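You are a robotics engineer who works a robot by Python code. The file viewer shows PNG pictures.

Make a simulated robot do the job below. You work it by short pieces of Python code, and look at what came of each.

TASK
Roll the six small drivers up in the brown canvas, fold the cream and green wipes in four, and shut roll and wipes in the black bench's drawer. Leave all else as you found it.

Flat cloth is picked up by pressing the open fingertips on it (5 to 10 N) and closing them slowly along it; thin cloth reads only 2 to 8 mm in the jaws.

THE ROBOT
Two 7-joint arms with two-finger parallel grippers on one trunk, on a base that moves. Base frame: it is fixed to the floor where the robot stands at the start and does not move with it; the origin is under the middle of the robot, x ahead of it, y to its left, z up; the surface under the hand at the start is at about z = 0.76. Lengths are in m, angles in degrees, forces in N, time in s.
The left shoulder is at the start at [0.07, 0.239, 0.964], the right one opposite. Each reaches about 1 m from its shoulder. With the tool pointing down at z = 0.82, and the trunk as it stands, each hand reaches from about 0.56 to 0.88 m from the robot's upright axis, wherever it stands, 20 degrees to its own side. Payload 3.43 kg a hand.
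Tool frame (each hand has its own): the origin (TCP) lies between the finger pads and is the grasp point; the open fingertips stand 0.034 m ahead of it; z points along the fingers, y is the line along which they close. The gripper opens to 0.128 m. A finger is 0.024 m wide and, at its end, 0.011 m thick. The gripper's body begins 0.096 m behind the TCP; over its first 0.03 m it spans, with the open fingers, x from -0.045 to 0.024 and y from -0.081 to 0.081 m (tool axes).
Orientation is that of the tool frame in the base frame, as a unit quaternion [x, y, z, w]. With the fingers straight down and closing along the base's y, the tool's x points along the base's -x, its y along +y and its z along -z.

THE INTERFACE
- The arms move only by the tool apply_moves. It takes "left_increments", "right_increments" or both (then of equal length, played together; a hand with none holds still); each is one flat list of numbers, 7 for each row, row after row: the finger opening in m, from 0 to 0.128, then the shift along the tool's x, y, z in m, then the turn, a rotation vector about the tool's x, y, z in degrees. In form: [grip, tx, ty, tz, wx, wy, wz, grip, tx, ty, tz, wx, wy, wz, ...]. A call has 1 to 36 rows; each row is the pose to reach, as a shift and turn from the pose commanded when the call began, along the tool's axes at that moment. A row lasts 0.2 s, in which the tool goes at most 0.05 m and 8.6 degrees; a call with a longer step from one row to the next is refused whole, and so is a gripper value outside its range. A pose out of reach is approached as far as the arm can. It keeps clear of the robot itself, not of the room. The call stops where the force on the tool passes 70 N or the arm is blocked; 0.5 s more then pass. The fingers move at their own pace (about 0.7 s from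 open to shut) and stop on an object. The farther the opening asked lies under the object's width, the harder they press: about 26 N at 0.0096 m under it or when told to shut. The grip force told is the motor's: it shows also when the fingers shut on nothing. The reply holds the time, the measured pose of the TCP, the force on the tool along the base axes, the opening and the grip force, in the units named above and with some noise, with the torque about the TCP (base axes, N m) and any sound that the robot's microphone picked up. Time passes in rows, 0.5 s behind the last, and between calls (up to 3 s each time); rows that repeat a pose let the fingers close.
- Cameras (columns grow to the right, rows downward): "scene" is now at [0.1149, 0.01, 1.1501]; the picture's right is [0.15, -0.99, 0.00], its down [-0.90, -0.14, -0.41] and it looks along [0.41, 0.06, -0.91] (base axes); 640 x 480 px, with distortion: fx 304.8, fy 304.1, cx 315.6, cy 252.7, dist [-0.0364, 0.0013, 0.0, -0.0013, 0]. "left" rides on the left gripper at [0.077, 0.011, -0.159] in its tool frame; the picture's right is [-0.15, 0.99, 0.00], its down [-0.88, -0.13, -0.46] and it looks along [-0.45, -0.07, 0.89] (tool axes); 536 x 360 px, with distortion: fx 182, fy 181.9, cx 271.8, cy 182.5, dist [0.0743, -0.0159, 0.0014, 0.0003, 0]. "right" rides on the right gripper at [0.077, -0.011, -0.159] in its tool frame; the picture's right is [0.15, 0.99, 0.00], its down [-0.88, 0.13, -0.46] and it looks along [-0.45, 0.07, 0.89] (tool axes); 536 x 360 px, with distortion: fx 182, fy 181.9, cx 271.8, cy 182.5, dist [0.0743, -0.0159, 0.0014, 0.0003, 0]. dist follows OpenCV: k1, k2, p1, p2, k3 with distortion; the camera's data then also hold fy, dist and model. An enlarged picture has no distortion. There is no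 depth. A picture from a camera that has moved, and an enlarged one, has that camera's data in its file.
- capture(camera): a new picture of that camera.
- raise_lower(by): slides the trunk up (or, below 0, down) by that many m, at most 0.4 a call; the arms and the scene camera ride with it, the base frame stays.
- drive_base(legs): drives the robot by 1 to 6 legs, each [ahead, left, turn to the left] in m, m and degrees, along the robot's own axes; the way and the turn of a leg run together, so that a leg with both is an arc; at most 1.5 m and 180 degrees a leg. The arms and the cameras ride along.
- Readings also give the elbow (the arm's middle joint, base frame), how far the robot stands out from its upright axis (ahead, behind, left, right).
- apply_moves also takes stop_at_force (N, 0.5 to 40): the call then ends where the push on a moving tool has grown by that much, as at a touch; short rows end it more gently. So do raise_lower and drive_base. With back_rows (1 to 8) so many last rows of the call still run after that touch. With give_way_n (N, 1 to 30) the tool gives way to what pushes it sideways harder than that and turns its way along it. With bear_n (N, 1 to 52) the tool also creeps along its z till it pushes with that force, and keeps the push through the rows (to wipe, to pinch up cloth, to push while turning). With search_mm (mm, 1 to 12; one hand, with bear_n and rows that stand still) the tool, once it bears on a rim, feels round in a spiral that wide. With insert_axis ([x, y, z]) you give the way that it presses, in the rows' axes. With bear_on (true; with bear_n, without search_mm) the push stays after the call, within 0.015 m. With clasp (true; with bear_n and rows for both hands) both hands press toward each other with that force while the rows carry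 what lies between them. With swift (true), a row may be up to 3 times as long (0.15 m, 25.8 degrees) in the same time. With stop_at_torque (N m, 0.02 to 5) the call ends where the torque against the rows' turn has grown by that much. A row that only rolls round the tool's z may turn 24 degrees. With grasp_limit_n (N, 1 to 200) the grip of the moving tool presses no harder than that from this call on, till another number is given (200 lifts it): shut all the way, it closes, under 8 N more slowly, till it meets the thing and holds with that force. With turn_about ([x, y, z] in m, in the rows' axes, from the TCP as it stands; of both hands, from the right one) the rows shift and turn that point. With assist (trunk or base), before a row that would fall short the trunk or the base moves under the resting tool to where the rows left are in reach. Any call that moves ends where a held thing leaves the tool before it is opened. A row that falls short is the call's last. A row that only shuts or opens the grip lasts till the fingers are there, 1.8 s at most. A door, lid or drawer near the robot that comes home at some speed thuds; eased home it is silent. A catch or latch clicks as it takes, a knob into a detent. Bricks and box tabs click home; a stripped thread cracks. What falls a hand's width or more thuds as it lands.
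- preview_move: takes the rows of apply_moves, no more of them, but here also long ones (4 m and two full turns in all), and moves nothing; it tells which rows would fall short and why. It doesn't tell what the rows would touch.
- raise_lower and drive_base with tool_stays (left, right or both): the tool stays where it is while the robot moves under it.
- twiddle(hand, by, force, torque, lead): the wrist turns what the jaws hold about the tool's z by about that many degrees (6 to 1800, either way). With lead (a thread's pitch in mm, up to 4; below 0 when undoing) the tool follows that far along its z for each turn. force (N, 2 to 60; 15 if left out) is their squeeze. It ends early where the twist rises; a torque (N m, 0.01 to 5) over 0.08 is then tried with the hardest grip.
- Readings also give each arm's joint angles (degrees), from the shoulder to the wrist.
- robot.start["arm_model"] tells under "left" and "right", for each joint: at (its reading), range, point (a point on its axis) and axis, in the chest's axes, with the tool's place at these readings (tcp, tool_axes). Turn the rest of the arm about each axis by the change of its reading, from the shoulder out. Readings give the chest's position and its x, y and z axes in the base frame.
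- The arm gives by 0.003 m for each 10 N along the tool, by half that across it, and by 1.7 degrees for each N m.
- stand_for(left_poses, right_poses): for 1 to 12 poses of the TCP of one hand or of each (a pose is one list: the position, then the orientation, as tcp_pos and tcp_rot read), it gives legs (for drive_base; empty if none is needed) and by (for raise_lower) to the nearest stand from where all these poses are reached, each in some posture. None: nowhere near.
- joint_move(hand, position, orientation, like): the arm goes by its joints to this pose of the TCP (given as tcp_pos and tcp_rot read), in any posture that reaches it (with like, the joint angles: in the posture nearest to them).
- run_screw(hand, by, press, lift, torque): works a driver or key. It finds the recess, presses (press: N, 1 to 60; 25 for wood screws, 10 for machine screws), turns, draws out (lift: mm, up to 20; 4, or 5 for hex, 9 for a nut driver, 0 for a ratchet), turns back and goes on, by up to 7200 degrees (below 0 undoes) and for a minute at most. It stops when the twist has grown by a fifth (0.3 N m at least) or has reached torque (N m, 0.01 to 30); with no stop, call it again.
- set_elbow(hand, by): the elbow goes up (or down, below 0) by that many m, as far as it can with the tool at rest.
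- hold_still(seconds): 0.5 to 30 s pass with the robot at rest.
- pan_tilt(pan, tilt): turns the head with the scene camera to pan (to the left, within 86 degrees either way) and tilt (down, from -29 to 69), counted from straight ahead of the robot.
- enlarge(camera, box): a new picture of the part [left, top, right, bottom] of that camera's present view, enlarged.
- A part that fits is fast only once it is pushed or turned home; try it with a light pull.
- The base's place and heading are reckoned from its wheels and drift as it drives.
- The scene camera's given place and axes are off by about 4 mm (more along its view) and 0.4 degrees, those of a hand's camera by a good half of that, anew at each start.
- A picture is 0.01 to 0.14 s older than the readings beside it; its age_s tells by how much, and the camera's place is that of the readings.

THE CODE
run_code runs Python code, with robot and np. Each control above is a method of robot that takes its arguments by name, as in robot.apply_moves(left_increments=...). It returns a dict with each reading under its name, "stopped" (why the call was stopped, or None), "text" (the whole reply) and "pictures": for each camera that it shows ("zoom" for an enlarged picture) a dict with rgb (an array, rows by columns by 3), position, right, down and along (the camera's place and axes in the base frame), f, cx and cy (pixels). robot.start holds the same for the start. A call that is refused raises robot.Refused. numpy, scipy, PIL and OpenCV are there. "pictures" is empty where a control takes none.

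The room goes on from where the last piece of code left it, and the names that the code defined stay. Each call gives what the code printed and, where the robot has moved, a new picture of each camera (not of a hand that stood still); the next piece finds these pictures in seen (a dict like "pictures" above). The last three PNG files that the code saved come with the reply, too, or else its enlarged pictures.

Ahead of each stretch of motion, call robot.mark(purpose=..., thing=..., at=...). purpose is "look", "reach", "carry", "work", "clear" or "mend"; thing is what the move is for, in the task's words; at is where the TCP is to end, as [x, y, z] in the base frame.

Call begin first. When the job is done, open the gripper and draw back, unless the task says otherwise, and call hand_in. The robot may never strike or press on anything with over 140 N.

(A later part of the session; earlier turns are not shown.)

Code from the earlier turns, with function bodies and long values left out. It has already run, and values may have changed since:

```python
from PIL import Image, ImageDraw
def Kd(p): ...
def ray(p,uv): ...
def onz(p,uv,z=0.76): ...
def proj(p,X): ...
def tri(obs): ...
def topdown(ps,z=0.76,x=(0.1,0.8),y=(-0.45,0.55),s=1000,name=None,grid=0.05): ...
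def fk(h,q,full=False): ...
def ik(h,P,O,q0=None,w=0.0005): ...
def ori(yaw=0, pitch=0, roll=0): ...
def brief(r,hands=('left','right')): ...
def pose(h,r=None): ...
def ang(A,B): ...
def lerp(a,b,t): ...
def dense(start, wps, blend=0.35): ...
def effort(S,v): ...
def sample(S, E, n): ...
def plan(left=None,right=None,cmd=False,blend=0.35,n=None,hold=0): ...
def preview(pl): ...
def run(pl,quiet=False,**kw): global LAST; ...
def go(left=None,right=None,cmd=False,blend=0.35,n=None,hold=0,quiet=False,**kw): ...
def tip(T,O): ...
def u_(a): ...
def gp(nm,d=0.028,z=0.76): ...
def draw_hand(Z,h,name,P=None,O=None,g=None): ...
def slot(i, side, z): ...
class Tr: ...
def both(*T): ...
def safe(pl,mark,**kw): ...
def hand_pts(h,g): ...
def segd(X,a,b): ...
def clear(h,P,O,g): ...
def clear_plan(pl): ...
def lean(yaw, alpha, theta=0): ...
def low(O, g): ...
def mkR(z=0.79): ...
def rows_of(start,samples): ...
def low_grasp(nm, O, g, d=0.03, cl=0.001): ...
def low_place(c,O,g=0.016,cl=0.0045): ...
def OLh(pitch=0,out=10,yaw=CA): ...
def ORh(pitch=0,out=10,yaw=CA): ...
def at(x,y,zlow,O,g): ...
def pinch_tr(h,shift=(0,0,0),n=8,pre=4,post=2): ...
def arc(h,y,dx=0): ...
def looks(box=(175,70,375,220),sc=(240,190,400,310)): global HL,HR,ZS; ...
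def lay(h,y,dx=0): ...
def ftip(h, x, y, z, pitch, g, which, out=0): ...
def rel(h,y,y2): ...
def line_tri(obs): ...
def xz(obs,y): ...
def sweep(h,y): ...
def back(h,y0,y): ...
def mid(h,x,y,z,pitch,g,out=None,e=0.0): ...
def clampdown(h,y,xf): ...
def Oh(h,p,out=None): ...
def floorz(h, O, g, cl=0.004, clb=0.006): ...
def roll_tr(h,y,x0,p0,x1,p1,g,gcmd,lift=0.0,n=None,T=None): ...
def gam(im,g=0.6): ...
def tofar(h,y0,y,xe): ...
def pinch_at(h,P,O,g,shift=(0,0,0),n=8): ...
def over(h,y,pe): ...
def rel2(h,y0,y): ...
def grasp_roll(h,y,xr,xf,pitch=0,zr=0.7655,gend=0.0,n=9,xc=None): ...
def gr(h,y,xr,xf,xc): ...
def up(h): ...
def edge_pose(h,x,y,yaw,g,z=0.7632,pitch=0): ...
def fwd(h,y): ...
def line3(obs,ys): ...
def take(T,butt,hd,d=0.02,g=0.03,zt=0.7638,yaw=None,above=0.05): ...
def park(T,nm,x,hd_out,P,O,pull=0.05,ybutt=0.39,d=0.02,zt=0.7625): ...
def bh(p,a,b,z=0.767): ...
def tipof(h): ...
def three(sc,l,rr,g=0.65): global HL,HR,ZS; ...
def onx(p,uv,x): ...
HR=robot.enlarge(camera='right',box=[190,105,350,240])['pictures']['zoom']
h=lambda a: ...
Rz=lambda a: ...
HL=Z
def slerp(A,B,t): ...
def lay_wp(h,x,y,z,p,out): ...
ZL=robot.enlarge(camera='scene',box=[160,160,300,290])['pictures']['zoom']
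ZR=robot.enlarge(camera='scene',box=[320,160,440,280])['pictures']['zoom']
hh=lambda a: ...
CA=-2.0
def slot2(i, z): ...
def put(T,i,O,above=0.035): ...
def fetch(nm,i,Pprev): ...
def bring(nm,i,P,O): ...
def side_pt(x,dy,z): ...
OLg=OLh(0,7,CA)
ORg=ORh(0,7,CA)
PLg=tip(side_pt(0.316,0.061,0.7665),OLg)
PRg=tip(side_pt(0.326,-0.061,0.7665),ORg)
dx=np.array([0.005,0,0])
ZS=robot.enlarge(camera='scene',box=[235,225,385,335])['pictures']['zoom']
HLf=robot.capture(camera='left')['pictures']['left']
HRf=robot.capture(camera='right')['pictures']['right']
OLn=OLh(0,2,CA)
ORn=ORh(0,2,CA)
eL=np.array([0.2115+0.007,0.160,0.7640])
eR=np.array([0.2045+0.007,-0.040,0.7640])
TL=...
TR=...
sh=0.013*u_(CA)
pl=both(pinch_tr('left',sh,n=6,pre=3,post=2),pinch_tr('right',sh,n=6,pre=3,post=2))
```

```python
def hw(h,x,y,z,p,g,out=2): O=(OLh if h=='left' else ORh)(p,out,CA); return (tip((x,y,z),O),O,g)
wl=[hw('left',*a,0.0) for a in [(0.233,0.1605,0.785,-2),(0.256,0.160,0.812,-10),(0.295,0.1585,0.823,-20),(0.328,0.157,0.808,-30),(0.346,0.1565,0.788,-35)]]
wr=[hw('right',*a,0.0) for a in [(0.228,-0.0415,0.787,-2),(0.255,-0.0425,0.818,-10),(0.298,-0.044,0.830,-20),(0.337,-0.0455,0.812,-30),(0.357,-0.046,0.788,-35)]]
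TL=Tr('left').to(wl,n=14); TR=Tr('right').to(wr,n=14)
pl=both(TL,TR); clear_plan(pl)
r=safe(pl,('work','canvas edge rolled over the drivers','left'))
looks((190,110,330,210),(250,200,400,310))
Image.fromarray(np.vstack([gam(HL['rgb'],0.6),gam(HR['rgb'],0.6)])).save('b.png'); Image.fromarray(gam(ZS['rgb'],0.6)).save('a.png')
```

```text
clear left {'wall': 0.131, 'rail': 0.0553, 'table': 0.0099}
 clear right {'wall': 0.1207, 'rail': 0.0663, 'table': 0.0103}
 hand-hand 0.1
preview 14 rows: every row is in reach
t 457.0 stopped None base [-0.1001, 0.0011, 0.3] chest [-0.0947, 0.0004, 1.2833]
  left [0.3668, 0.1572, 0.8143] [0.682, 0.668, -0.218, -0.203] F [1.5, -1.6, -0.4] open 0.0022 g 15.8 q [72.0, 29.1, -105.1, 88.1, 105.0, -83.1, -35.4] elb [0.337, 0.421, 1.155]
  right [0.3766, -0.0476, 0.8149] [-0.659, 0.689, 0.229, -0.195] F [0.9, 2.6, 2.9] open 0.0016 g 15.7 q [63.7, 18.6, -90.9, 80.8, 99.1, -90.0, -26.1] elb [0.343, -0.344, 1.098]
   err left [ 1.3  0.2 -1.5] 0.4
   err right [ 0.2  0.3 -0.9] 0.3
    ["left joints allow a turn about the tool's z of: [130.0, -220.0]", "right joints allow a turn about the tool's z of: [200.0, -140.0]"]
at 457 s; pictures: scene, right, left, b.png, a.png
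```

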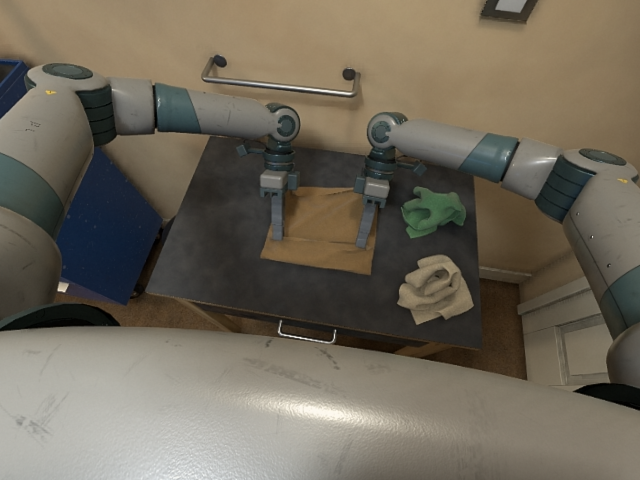

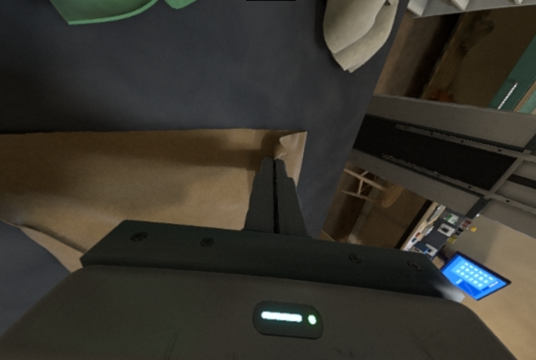

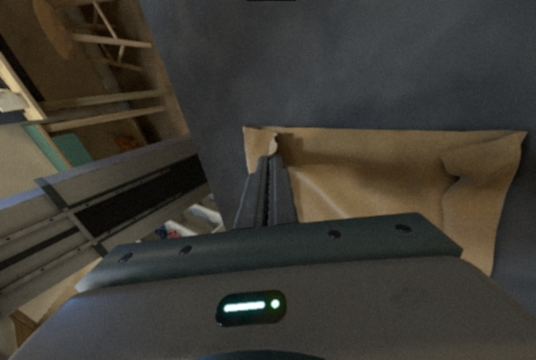

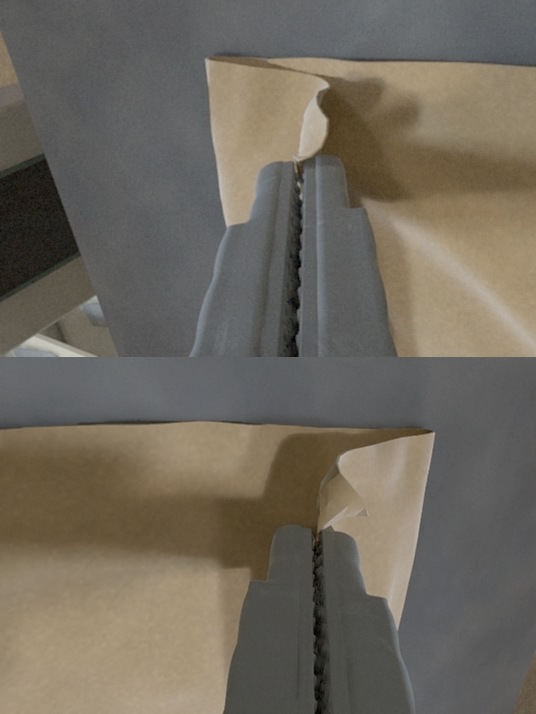

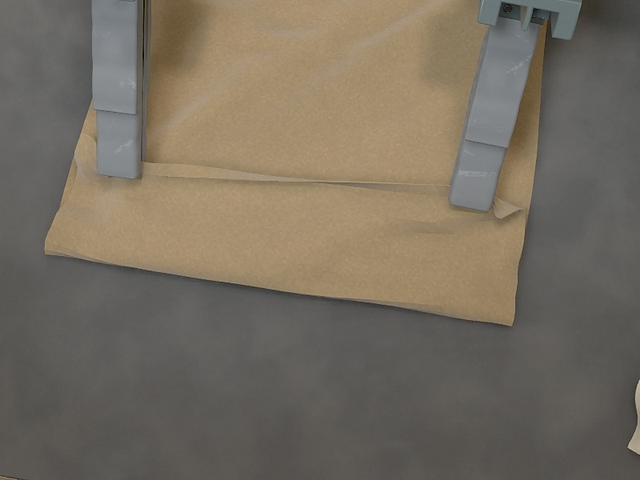

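```python
topdown(ZS,0.768,(0.24,0.42),(-0.11,0.23),3000,'a.png',grid=0.02)
print(onz(HL,[(207,58)],0.763),onz(HR,[(434,75)],0.763),tipof('left'),tipof('right'))
```

```text
[[0.2958 0.1954 0.763 ]] [[ 0.2889 -0.0747  0.763 ]] [0.3475 0.1567 0.7863] [ 0.3572 -0.0456  0.7871]
at 457 s; pictures: a.png
```

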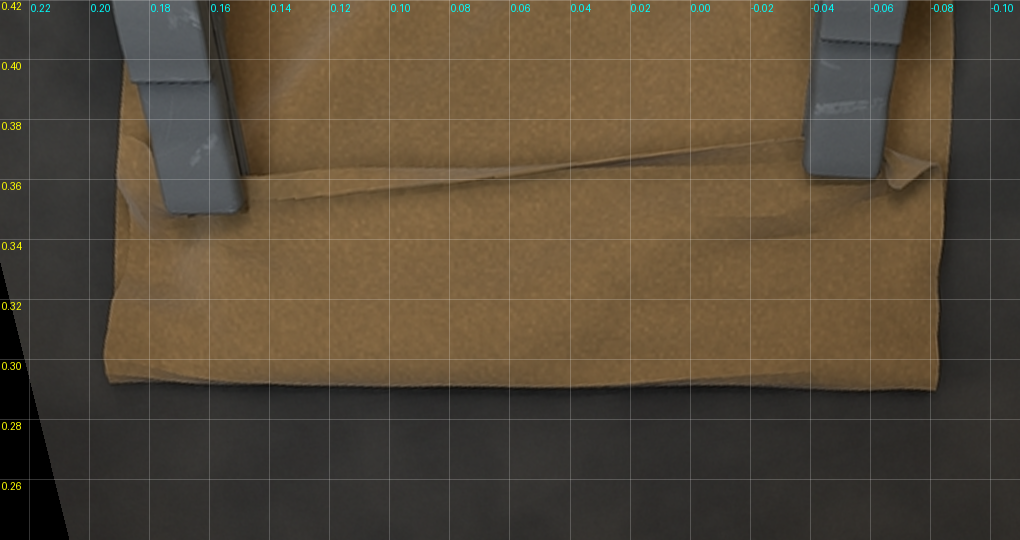

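```python
ZF=robot.enlarge(camera='scene',box=[270,170,390,230])['pictures']['zoom']
a=topdown([ZF],0.764,(0.46,0.58),(-0.11,0.23),3000,'a.png',grid=0.02)
b=topdown([ZF,ZL,ZR],0.764,(0.46,0.58),(-0.11,0.23),3000,'b.png',grid=0.02)
Image.fromarray(np.vstack([np.array(Image.open('a.png')),np.array(Image.open('b.png'))])).save('a.png')
HL=robot.enlarge(camera='left',box=[420,110,536,280])['pictures']['zoom']; Image.fromarray(gam(HL['rgb'],0.6)).save('b.png')
```

```text
at 457 s; pictures: a.png, b.png
```

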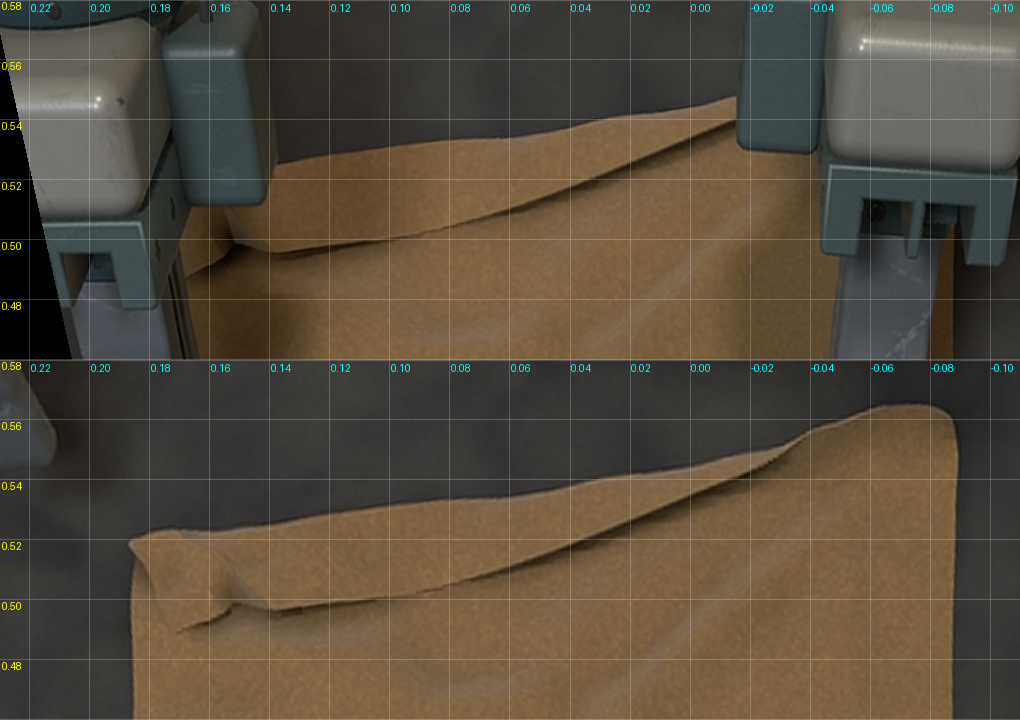

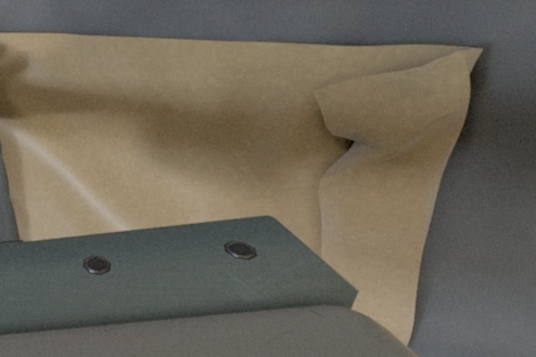

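```python
fL=np.array([0.514,0.155,0.7675]); fR=np.array([0.546,-0.047,0.7660])
def rel(h,x,y):
    T=Tr(h,cmd=True)
    T.to([hw(h,x+0.005,y,0.787,-35,0.0)],n=1).to([hw(h,x+0.004,y,0.789,-33,0.014)],n=2)
    T.to([ftip(h,x+0.002,y,0.7825,-18,0.02,-1,2)+(0.5,),ftip(h,x+0.028,y-0.001,0.776,-6,0.022,-1,2)+(0.35,)])
    return T
TL=rel('left',0.346,0.1565); TR=rel('right',0.357,-0.046)
pl=both(TL,TR); clear_plan(pl)
r=safe(pl,('clear','canvas edge laid behind the drivers','left'))
TL=Tr('left',cmd=True).to([hw('left',0.44,0.155,0.80,0,0.03),hw('left',*(fL+[0,0,0.022]),0,0.034),hw('left',*fL,0,0.034)+(0.4,)])
TR=Tr('right',cmd=True).to([hw('right',0.46,-0.047,0.80,0,0.03),hw('right',*(fR+[0,0,0.022]),0,0.032),hw('right',*fR,0,0.032)+(0.4,)])
pl=both(TL,TR); clear_plan(pl)
r=safe(pl,('reach','far edge of the canvas','left'))
looks((200,110,340,210),(250,170,400,290))
Image.fromarray(np.vstack([gam(HL['rgb'],0.6),gam(HR['rgb'],0.6)])).save('b.png'); Image.fromarray(gam(ZS['rgb'],0.6)).save('a.png')
```

```text
clear left {'wall': 0.126, 'rail': 0.0503, 'table': 0.012}
 clear right {'wall': 0.1157, 'rail': 0.062, 'table': 0.012}
 hand-hand 0.102
preview 13 rows: every row is in reach
t 460.2 stopped None base [-0.1001, 0.0011, 0.3] chest [-0.0948, 0.0004, 1.2835]
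  left [0.3905, 0.157, 0.8066] [0.711, 0.701, -0.049, -0.022] F [-0.1, 0.6, 0.0] open 0.0224 g 0.0 q [74.5, 35.4, -108.3, 108.1, 74.5, -68.1, -14.4] elb [0.32, 0.463, 1.176]
  right [0.3999, -0.0483, 0.8075] [-0.699, 0.713, 0.051, -0.024] F [-0.2, 1.6, 2.3] open 0.0205 g 0.0 q [66.5, 23.3, -96.2, 101.1, 71.7, -78.3, -8.6] elb [0.342, -0.378, 1.119]
   err left [ 2.   0.6 -2. ] 0.4
   err right [ 0.4  0.2 -1.1] 0.2
    ["left joints allow a turn about the tool's z of: [160.0, -190.0]", "right joints allow a turn about the tool's z of: [200.0, -160.0]"]
 clear left {'wall': 0.109, 'rail': 0.0478, 'table': 0.0071}
 clear right {'wall': 0.0768, 'rail': 0.0326, 'table': 0.0056}
 hand-hand 0.101
preview 6 rows: every row is in reach
t 461.9 stopped None base [-0.1001, 0.0011, 0.3] chest [-0.0941, 0.0004, 1.2834]
  left [0.5164, 0.1574, 0.8002] [0.718, 0.696, -0.01, 0.015] F [-0.2, 0.2, -0.2] open 0.0335 g 0.0 q [75.4, 29.6, -105.8, 88.2, 77.4, -65.0, -29.0] elb [0.342, 0.424, 1.177]
  right [0.5465, -0.0481, 0.7985] [-0.695, 0.719, 0.015, 0.013] F [-0.3, 1.2, 2.8] open 0.0324 g 0.0 q [68.8, 16.4, -93.7, 75.2, 73.3, -73.8, -26.5] elb [0.361, -0.328, 1.13]
   err left [ 2.4  1.2 -1.3] 0.5
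   err right [ 0.5  0.1 -1.5] 0.3
    ["left joints allow a turn about the tool's z of: [140.0, -210.0]", "right joints allow a turn about the tool's z of: [240.0, -140.0]"]
at 462 s; pictures: scene, right, left, b.png, a.png
```

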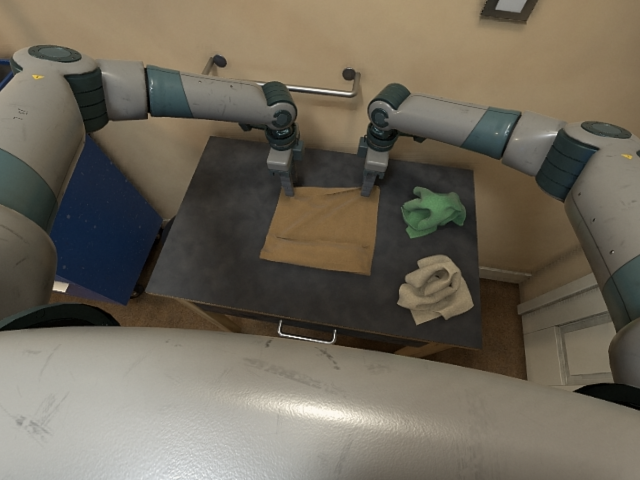

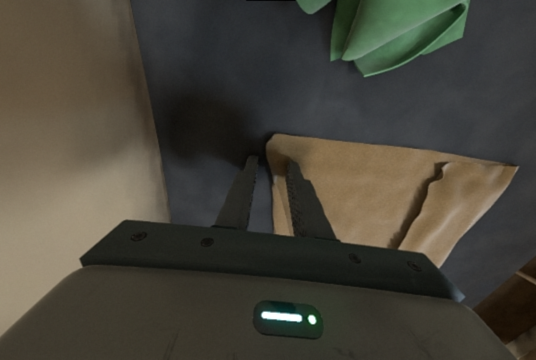

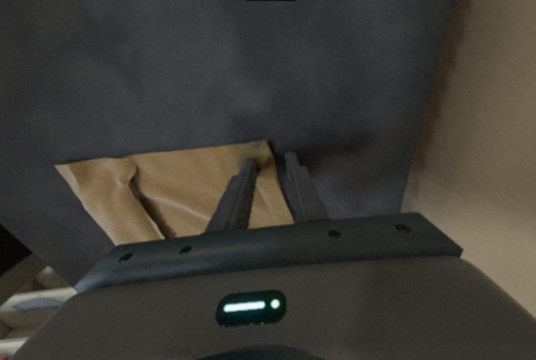

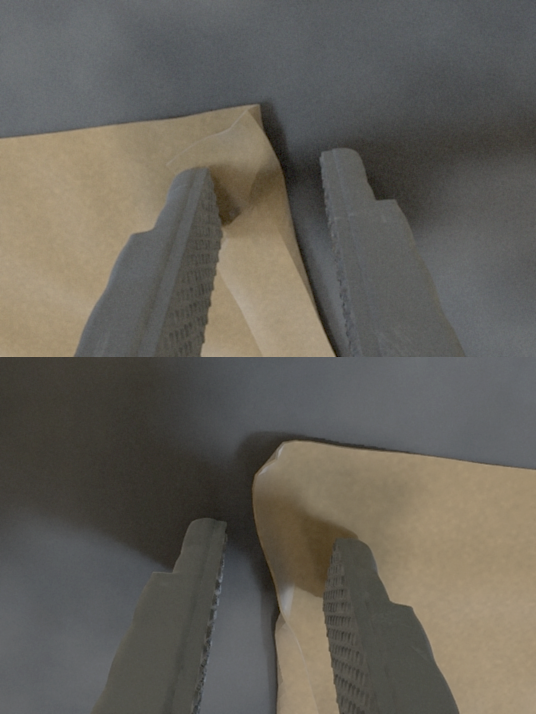

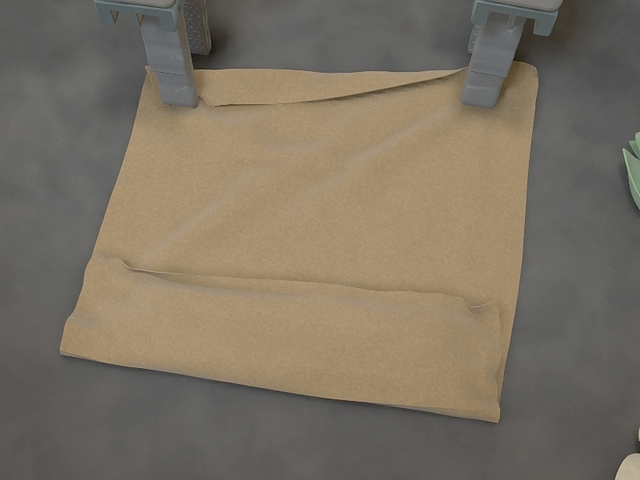

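```python
sh=-0.013*u_(CA)
pl=both(pinch_tr('left',sh,n=6,pre=5,post=2),pinch_tr('right',sh,n=6,pre=5,post=2))
r=safe(pl,('reach','far edge of the canvas','left'),bear_n=6,grasp_limit_n=16)
print(tipof('left'),tipof('right'))
looks((200,110,340,210),(250,170,400,290))
Image.fromarray(np.vstack([gam(HL['rgb'],0.6),gam(HR['rgb'],0.6)])).save('b.png'); topdown(ZS,0.768,(0.26,0.58),(-0.11,0.23),3000,'a.png',grid=0.02);
```

```text
preview 13 rows: every row is in reach
t 465.1 stopped None base [-0.1001, 0.0011, 0.3] chest [-0.0947, 0.0006, 1.2834]
  left [0.5053, 0.1571, 0.7964] [0.718, 0.696, -0.009, 0.018] F [2.5, -1.0, 5.3] open 0.0027 g 15.9 q [74.8, 30.3, -105.9, 90.4, 75.7, -64.7, -27.1] elb [0.339, 0.43, 1.174]
  right [0.5333, -0.046, 0.7959] [-0.695, 0.719, 0.015, 0.011] F [0.6, 3.5, 4.9] open 0.0019 g 14.6 q [68.3, 17.0, -93.8, 77.7, 72.4, -74.1, -24.6] elb [0.359, -0.332, 1.126]
   err left [ 1.9 -0.8 -3.8] 0.4
   err right [-0.2  1.6 -2.6] 0.2
    ["left joints allow a turn about the tool's z of: [140.0, -210.0]", "right joints allow a turn about the tool's z of: [240.0, -150.0]"]
[0.5057 0.1558 0.7624] [ 0.5331 -0.0447  0.7619]
at 465 s; pictures: scene, right, left, b.png, a.png
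```

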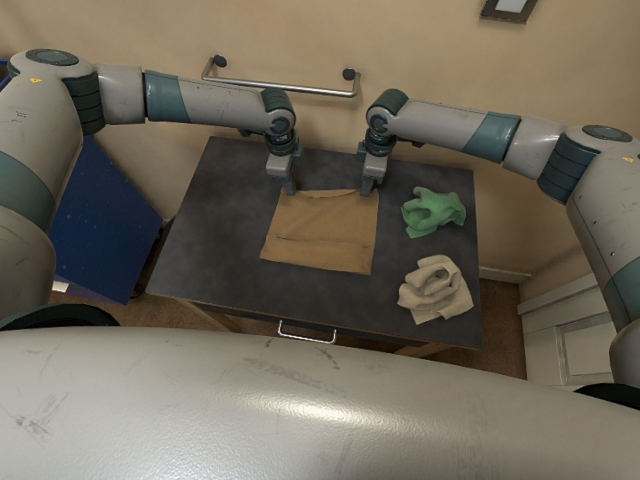

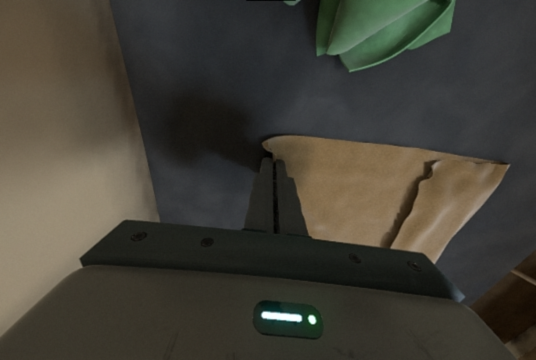

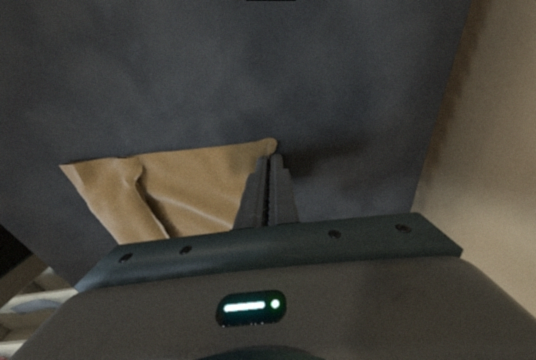

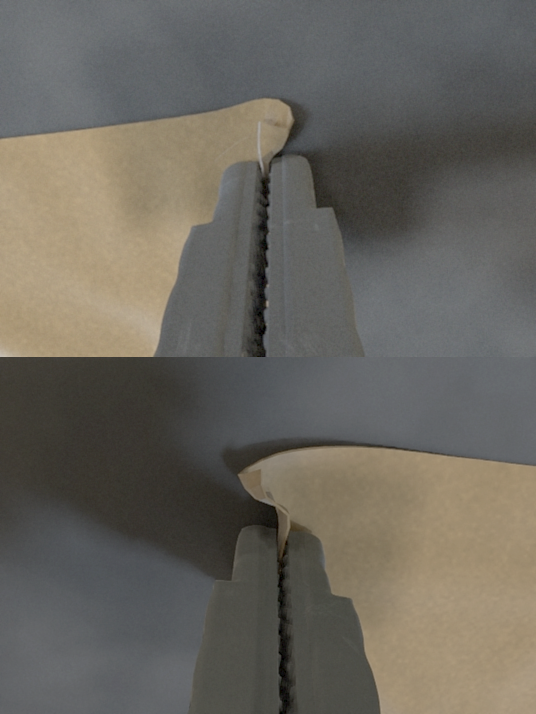

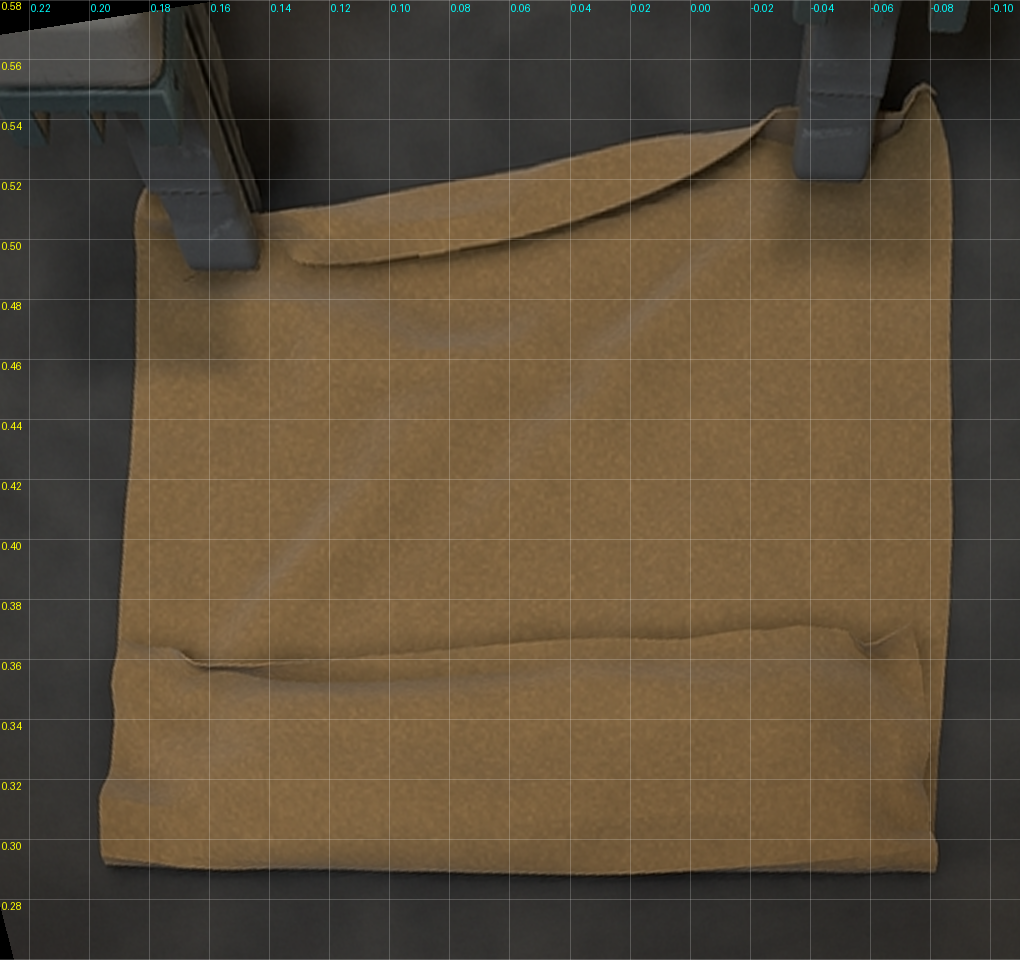

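```python
def wrap_path(h,x0,y0,Hx,Lfree,xn):
    out=[]
    for th,p in [(12,0),(35,0),(62,0),(90,0),(118,0),(142,0),(162,2)]:
        t=np.radians(th)
        if th<=90: Rr=Lfree-0.004; c=(Hx,0.763)
        else: Rr=Lfree-0.004-0.017; c=(Hx-0.001,0.78)
        x=c[0]+Rr*np.cos(t); z=c[1]+Rr*np.sin(t)
        out.append(hw(h,x,y0+(x0-x)*0.035,z,p,0.0))
    out.append(hw(h,xn,y0+(x0-xn)*0.035,0.769,4,0.0)+(0.6,))
    return out
TL=Tr('left').to(wrap_path('left',0.5057,0.1558,0.354,0.152,0.227),n=20)
TR=Tr('right').to(wrap_path('right',0.5331,-0.0447,0.360,0.173,0.211),n=20)
pl=both(TL,TR); clear_plan(pl)
print([round(float(np.linalg.norm(a[0]+0.034*a[1][:,2]-b[0]-0.034*b[1][:,2])),3) for a,b in zip(TL.sm,TR.sm)])
r=safe(pl,('work','canvas wrapped round the drivers','left'))
looks((150,90,390,230),(240,200,400,320))
Image.fromarray(np.vstack([gam(HL['rgb'],0.6),gam(HR['rgb'],0.6)])).save('b.png'); Image.fromarray(gam(ZS['rgb'],0.6)).save('a.png')
```

```text
clear left {'wall': 0.1214, 'rail': 0.0534, 'table': 0.0078}
 clear right {'wall': 0.0925, 'rail': 0.0342, 'table': 0.0078}
 hand-hand 0.098
[0.202, 0.202, 0.202, 0.202, 0.202, 0.202, 0.201, 0.201, 0.201, 0.201, 0.201, 0.2, 0.2, 0.2, 0.2, 0.2, 0.2, 0.2, 0.2, 0.2]
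preview 20 rows: every row is in reach
t 469.7 stopped None base [-0.1001, 0.0011, 0.3] chest [-0.0961, 0.0007, 1.2829]
  left [0.222, 0.1677, 0.8023] [0.719, 0.695, 0.009, 0.033] F [0.0, -0.1, 0.1] open 0.0027 g 15.7 q [65.3, 40.2, -115.9, 138.1, 41.4, -78.2, 15.6] elb [0.277, 0.494, 1.126]
  right [0.209, -0.0355, 0.8006] [-0.694, 0.719, -0.013, 0.037] F [0.3, 1.1, 2.6] open 0.0019 g 14.4 q [58.5, 20.0, -108.2, 131.5, 44.3, -90.2, 28.6] elb [0.318, -0.356, 1.059]
   err left [-2.7  0.9 -0.6] 0.6
   err right [ 0.4 -1.  -2.3] 0.1
    ["left joints allow a turn about the tool's z of: [210.0, -200.0]", "right joints allow a turn about the tool's z of: [180.0, -240.0]"]
at 470 s; pictures: scene, right, left, b.png, a.png
```

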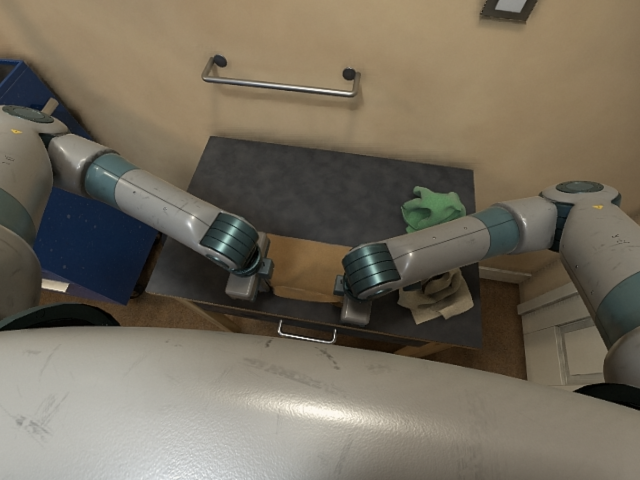

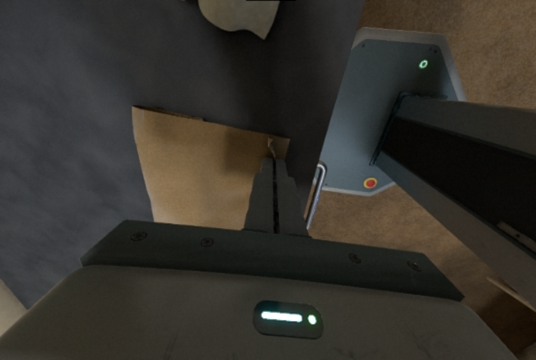

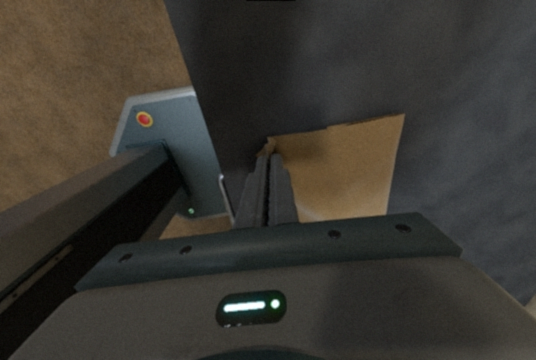

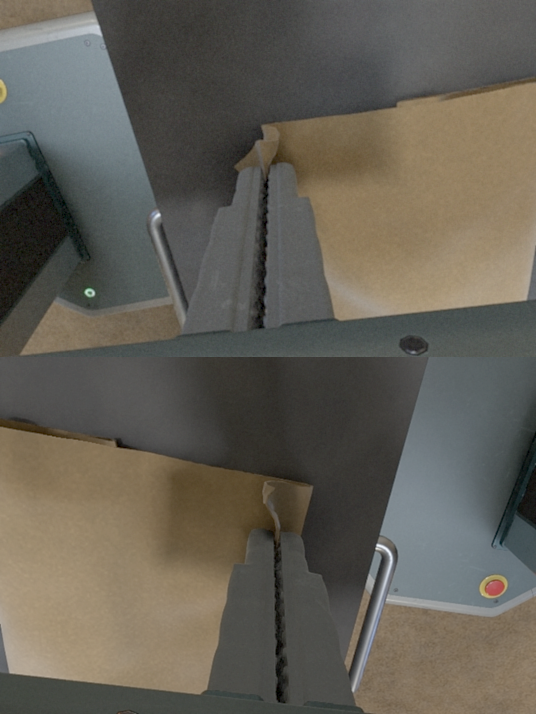

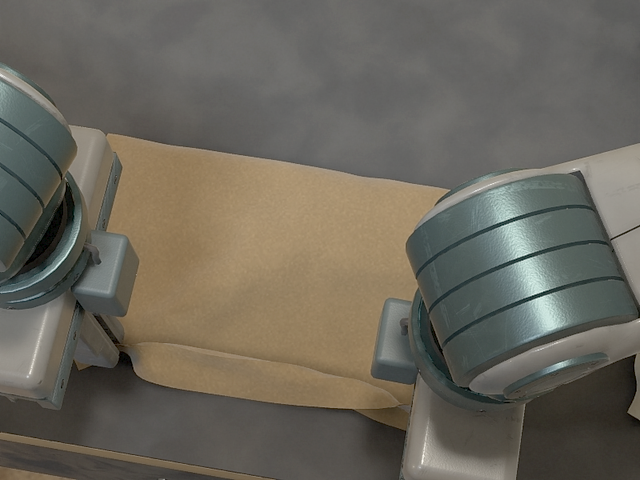

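```python
topdown(ZS,0.765,(0.16,0.40),(-0.11,0.23),3000,'a.png',grid=0.02)
HLf=robot.capture(camera='left')['pictures']['left']; HRf=robot.capture(camera='right')['pictures']['right']
print('L far',onz(HLf,[(404,114),(328,126),(268,137)],0.765)); print('R far',onz(HRf,[(132,107),(203,119),(289,139)],0.765))
HL=robot.enlarge(camera='left',box=[240,120,320,175])['pictures']['zoom'];HR=robot.enlarge(camera='right',box=[240,120,320,175])['pictures']['zoom']
Image.fromarray(np.vstack([gam(HL['rgb'],0.6),gam(HR['rgb'],0.6)])).save('b.png')
```

```text
L far [[0.3669 0.1923 0.765 ]
 [0.2903 0.1964 0.765 ]
 [0.2264 0.1978 0.765 ]]
R far [[ 0.3577 -0.0764  0.765 ]
 [ 0.2876 -0.0751  0.765 ]
 [ 0.1973 -0.0669  0.765 ]]
at 470 s; pictures: a.png, b.png
```

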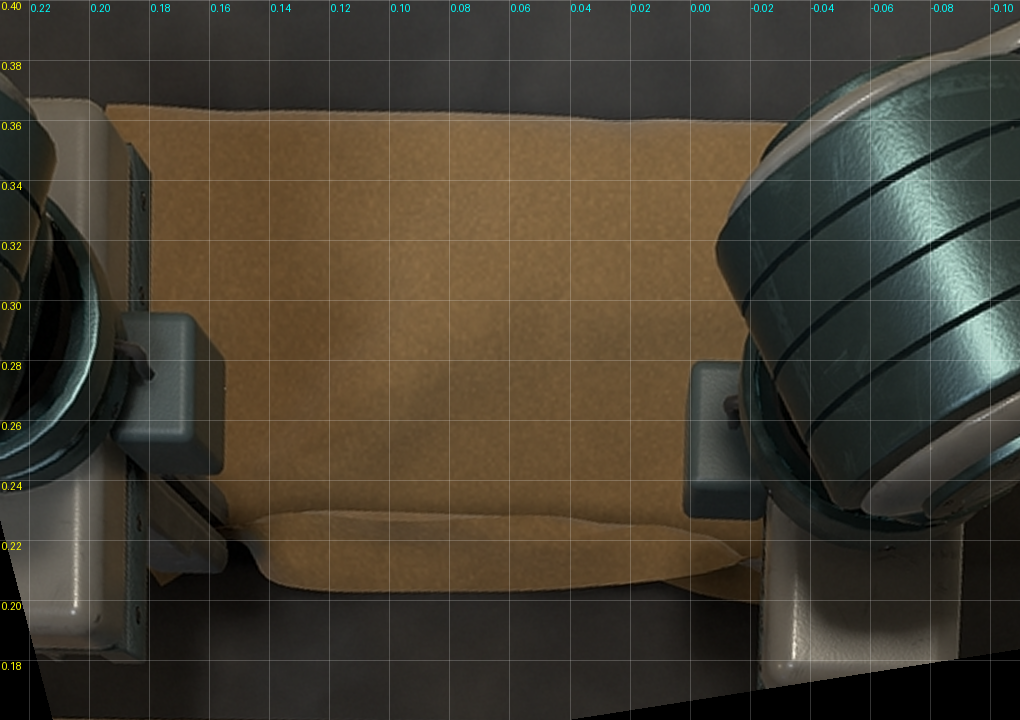

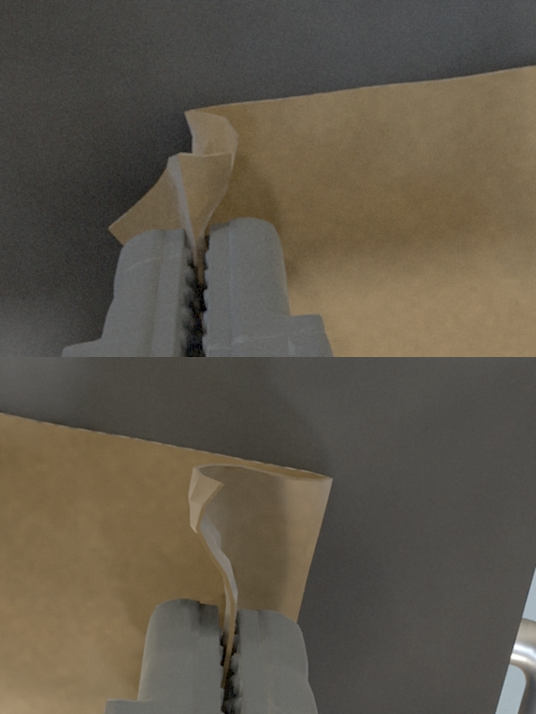

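```python
TL=Tr('left',cmd=True).to([hw('left',0.222,0.1657,0.771,3,0.0)],n=3).to([hw('left',0.221,0.1657,0.770,3,0.016)],n=2).to([hw('left',0.198,0.166,0.768,0,0.018)],n=3).to([hw('left',0.196,0.175,0.80,-3,0.03)],n=2)
TR=Tr('right',cmd=True).to([hw('right',0.186,-0.0335,0.771,2,0.0)],n=3).to([hw('right',0.185,-0.0335,0.770,2,0.016)],n=2).to([hw('right',0.166,-0.033,0.768,-2,0.018)],n=3).to([hw('right',0.166,-0.04,0.80,-5,0.03)],n=2)
pl=both(TL,TR); clear_plan(pl); p=preview(pl); print(p['text'][:600])
```

```text
clear left {'wall': 0.4061, 'rail': 0.3362, 'table': 0.0076}
 clear right {'wall': 0.4279, 'rail': 0.3577, 'table': 0.0069}
 hand-hand 0.099
preview 10 rows: every row is in reach
every row is in reach
at 470 s; pictures: scene
```

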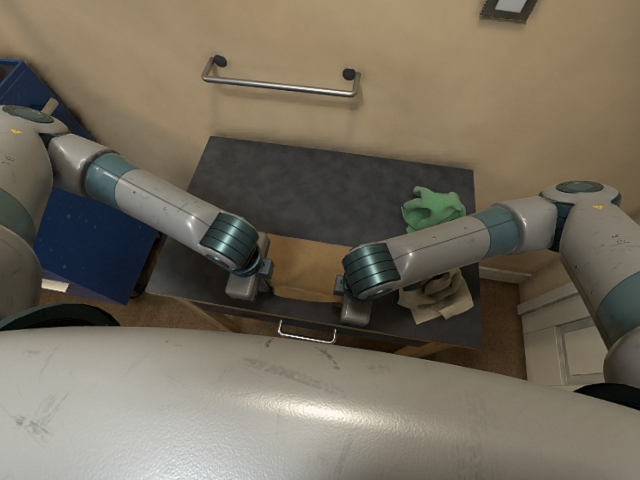

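```python
r=safe(pl,('clear','end of the canvas','left'))
EL=np.array([0.3285,0.181,0.765]); ER=np.array([0.3245,-0.071,0.765])
TL=Tr('left',cmd=True).to([hw('left',0.25,0.181,0.825,0,0.06,0),hw('left',*(EL+[0,0,0.035]),0,0.092,0)])
TR=Tr('right',cmd=True).to([hw('right',0.24,-0.065,0.825,0,0.06,0),hw('right',*(ER+[0,0,0.035]),0,0.092,0)])
pl=both(TL,TR); clear_plan(pl)
r=safe(pl,('reach','empty ends of the roll','left'))
looks((170,100,370,240),(230,205,400,330))
Image.fromarray(np.vstack([gam(HL['rgb'],0.6),gam(HR['rgb'],0.6)])).save('b.png'); topdown(ZS,0.765,(0.14,0.40),(-0.11,0.23),3000,'a.png',grid=0.02);
```

```text
preview 10 rows: every row is in reach
t 472.9 stopped None base [-0.1001, 0.0011, 0.3] chest [-0.0961, 0.0008, 1.283]
  left [0.1955, 0.1767, 0.8337] [0.718, 0.695, -0.033, -0.01] F [0.0, 0.1, -0.8] open 0.0302 g 0.0 q [68.1, 42.2, -114.1, 141.8, 51.7, -78.3, 14.2] elb [0.277, 0.506, 1.145]
  right [0.1689, -0.0421, 0.8319] [-0.694, 0.719, 0.042, -0.016] F [0.1, 1.1, 2.0] open 0.0297 g 0.0 q [59.2, 20.9, -105.0, 136.0, 54.6, -89.8, 30.0] elb [0.32, -0.362, 1.066]
   err left [-2.3  0.6 -0.2] 0.5
   err right [-0.  -0.8 -1.9] 0.3
    ["left joints allow a turn about the tool's z of: [210.0, -190.0]", "right joints allow a turn about the tool's z of: [160.0, -240.0]"]
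 clear left {'wall': 0.2921, 'rail': 0.2193, 'table': 0.04}
 clear right {'wall': 0.2961, 'rail': 0.2271, 'table': 0.04}
 hand-hand 0.118
preview 5 rows: every row is in reach
t 474.5 stopped None base [-0.1001, 0.0011, 0.3] chest [-0.0956, 0.0005, 1.2831]
  left [0.3266, 0.1815, 0.8327] [0.721, 0.693, -0.002, -0.005] F [0.2, -0.6, 0.0] open 0.0921 g 0.0 q [75.7, 40.7, -111.2, 125.1, 62.8, -72.7, -1.7] elb [0.299, 0.497, 1.187]
  right [0.3244, -0.0722, 0.8327] [-0.695, 0.719, -0.003, 0.002] F [-0.3, 1.4, 2.5] open 0.0923 g 0.1 q [68.2, 27.0, -101.6, 120.9, 61.5, -82.6, 10.0] elb [0.336, -0.405, 1.13]
   err left [-1.9  0.5 -1.3] 0.7
   err right [-0.1 -1.2 -1.3] 0.4
    ["left joints allow a turn about the tool's z of: [180.0, -200.0]", "right joints allow a turn about the tool's z of: [180.0, -200.0]"]
at 475 s; pictures: scene, right, left, b.png, a.png
```

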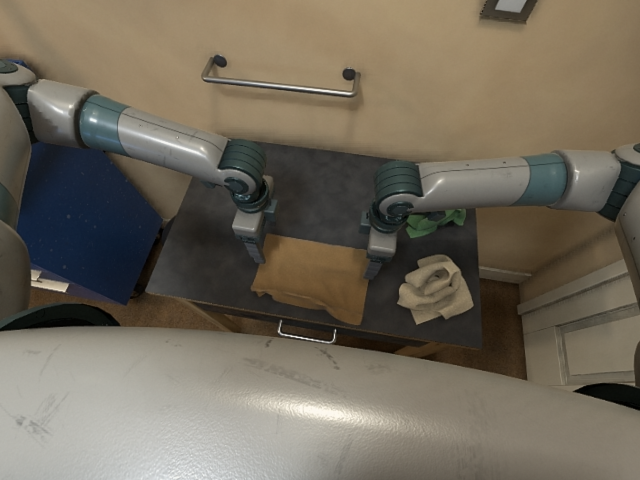

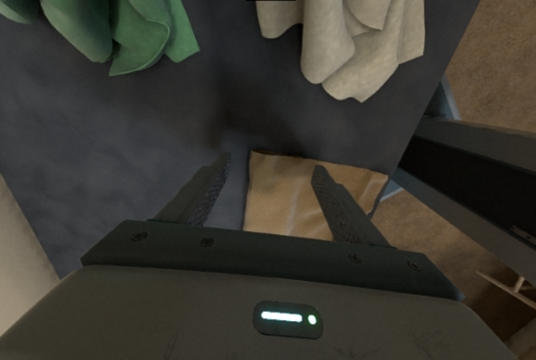

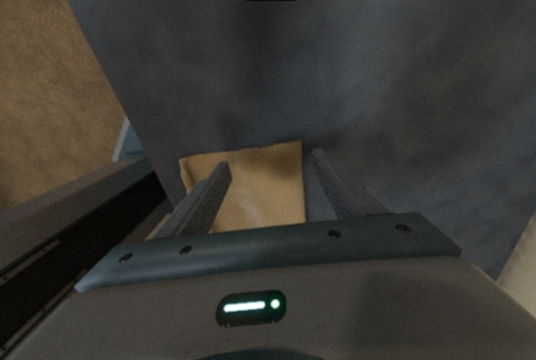

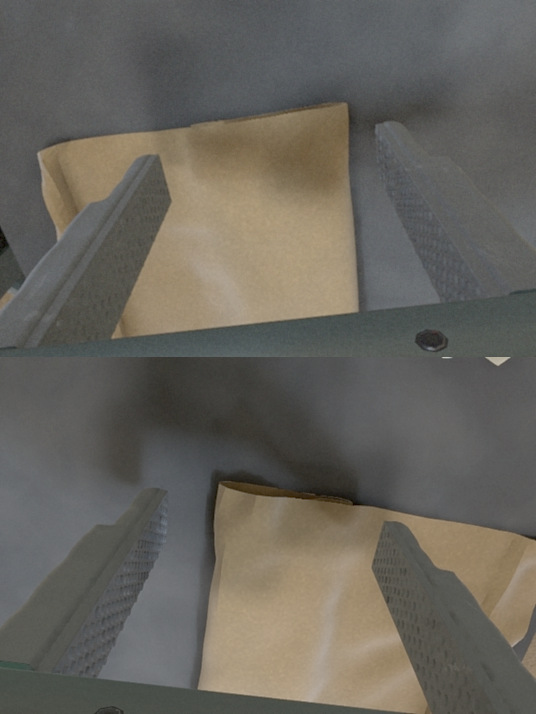

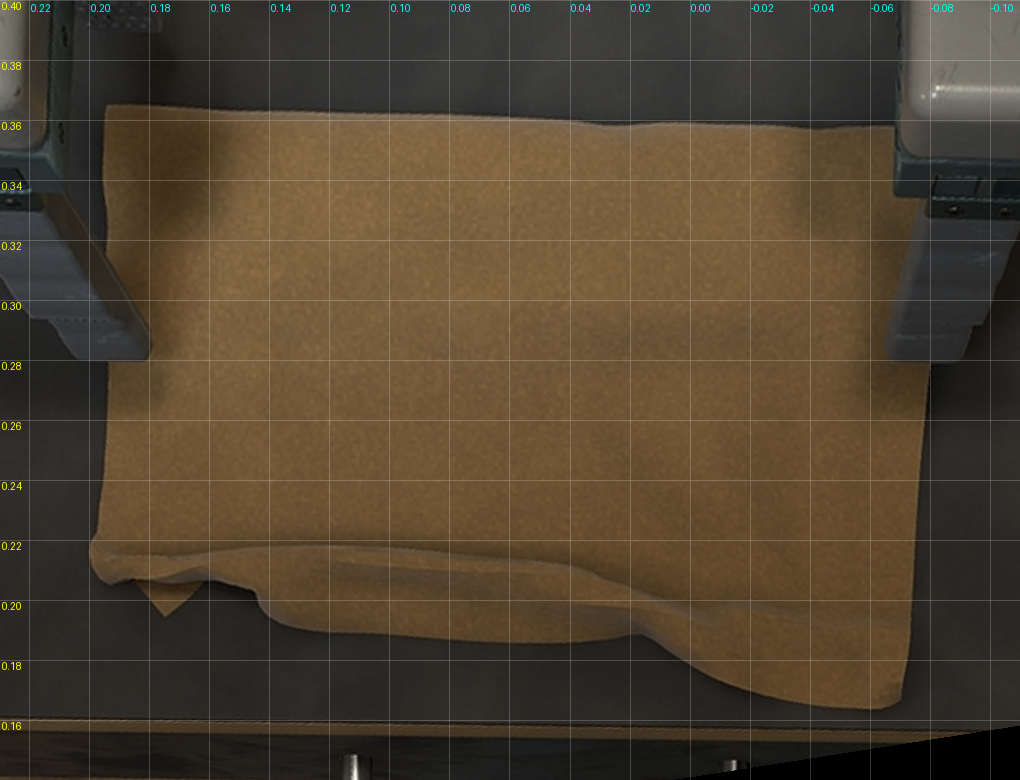

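```python
EL=np.array([0.329,0.179,0.7635]); ER=np.array([0.3235,-0.068,0.7635])
TL=Tr('left',cmd=True).to([hw('left',*EL,0,0.092,0)+(0.4,)]); TR=Tr('right',cmd=True).to([hw('right',*ER,0,0.092,0)+(0.4,)])
r=safe(both(TL,TR),('reach','empty ends of the roll','left'))
def close_tr(h,g,n,pre=3,post=1,shift=(0,0,0)):
    T=Tr(h); P,O,_=T.st; return T.wait(pre).to([(P+np.array(shift),O,g)],n=n).wait(post)
if abs(r['left_force'][2])<8 and abs(r['right_force'][2])<10:
    r=safe(both(close_tr('left',0.045,7),close_tr('right',0.045,7)),('reach','empty ends of the roll','left'),bear_n=4,grasp_limit_n=14)
print(tipof('left'),tipof('right'))
looks((190,110,350,220),(230,205,400,330))
Image.fromarray(np.vstack([gam(HL['rgb'],0.6),gam(HR['rgb'],0.6)])).save('b.png'); Image.fromarray(gam(ZS['rgb'],0.6)).save('a.png')
```

```text
preview 2 rows: every row is in reach
t 475.4 stopped None base [-0.1001, 0.0011, 0.3] chest [-0.0952, 0.0005, 1.2836]
  left [0.3266, 0.1798, 0.7961] [0.721, 0.693, -0.001, -0.005] F [0.8, 0.4, 0.0] open 0.0921 g 0.1 q [72.4, 39.3, -112.8, 121.4, 59.3, -70.1, -1.9] elb [0.299, 0.488, 1.166]
  right [0.3237, -0.0688, 0.7966] [-0.695, 0.719, -0.003, 0.002] F [0.1, 1.1, 2.3] open 0.0923 g 0.0 q [65.0, 26.1, -103.2, 117.3, 57.9, -80.3, 8.8] elb [0.329, -0.399, 1.109]
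   err left [-2.4  0.8 -1.4] 0.6
   err right [ 0.2 -0.8 -0.9] 0.4
    ["left joints allow a turn about the tool's z of: [190.0, -210.0]", "right joints allow a turn about the tool's z of: [190.0, -200.0]"]
preview 11 rows: every row is in reach
t 480.6 stopped None base [-0.1001, 0.0011, 0.3] chest [-0.0959, 0.0004, 1.2836]
  left [0.3257, 0.1794, 0.795] [0.721, 0.693, -0.005, -0.008] F [-1.5, -0.4, 2.7] open 0.0448 g 0.9 q [72.3, 39.2, -112.7, 121.0, 59.9, -70.0, -2.5] elb [0.299, 0.488, 1.165]
  right [0.3234, -0.0697, 0.7958] [-0.695, 0.719, -0.002, 0.002] F [0.0, 1.6, 3.2] open 0.0437 g 0.5 q [64.9, 26.3, -103.1, 117.1, 58.0, -80.2, 8.5] elb [0.328, -0.4, 1.108]
   err left [-0.9 -0.4 -1.1] 0.6
   err right [-0.3 -0.9 -0.8] 0.1
    ["left joints allow a turn about the tool's z of: [190.0, -210.0]", "right joints allow a turn about the tool's z of: [190.0, -200.0]"]
[0.3251 0.1796 0.761 ] [ 0.3236 -0.0697  0.7618]
at 481 s; pictures: scene, right, left, b.png, a.png
```

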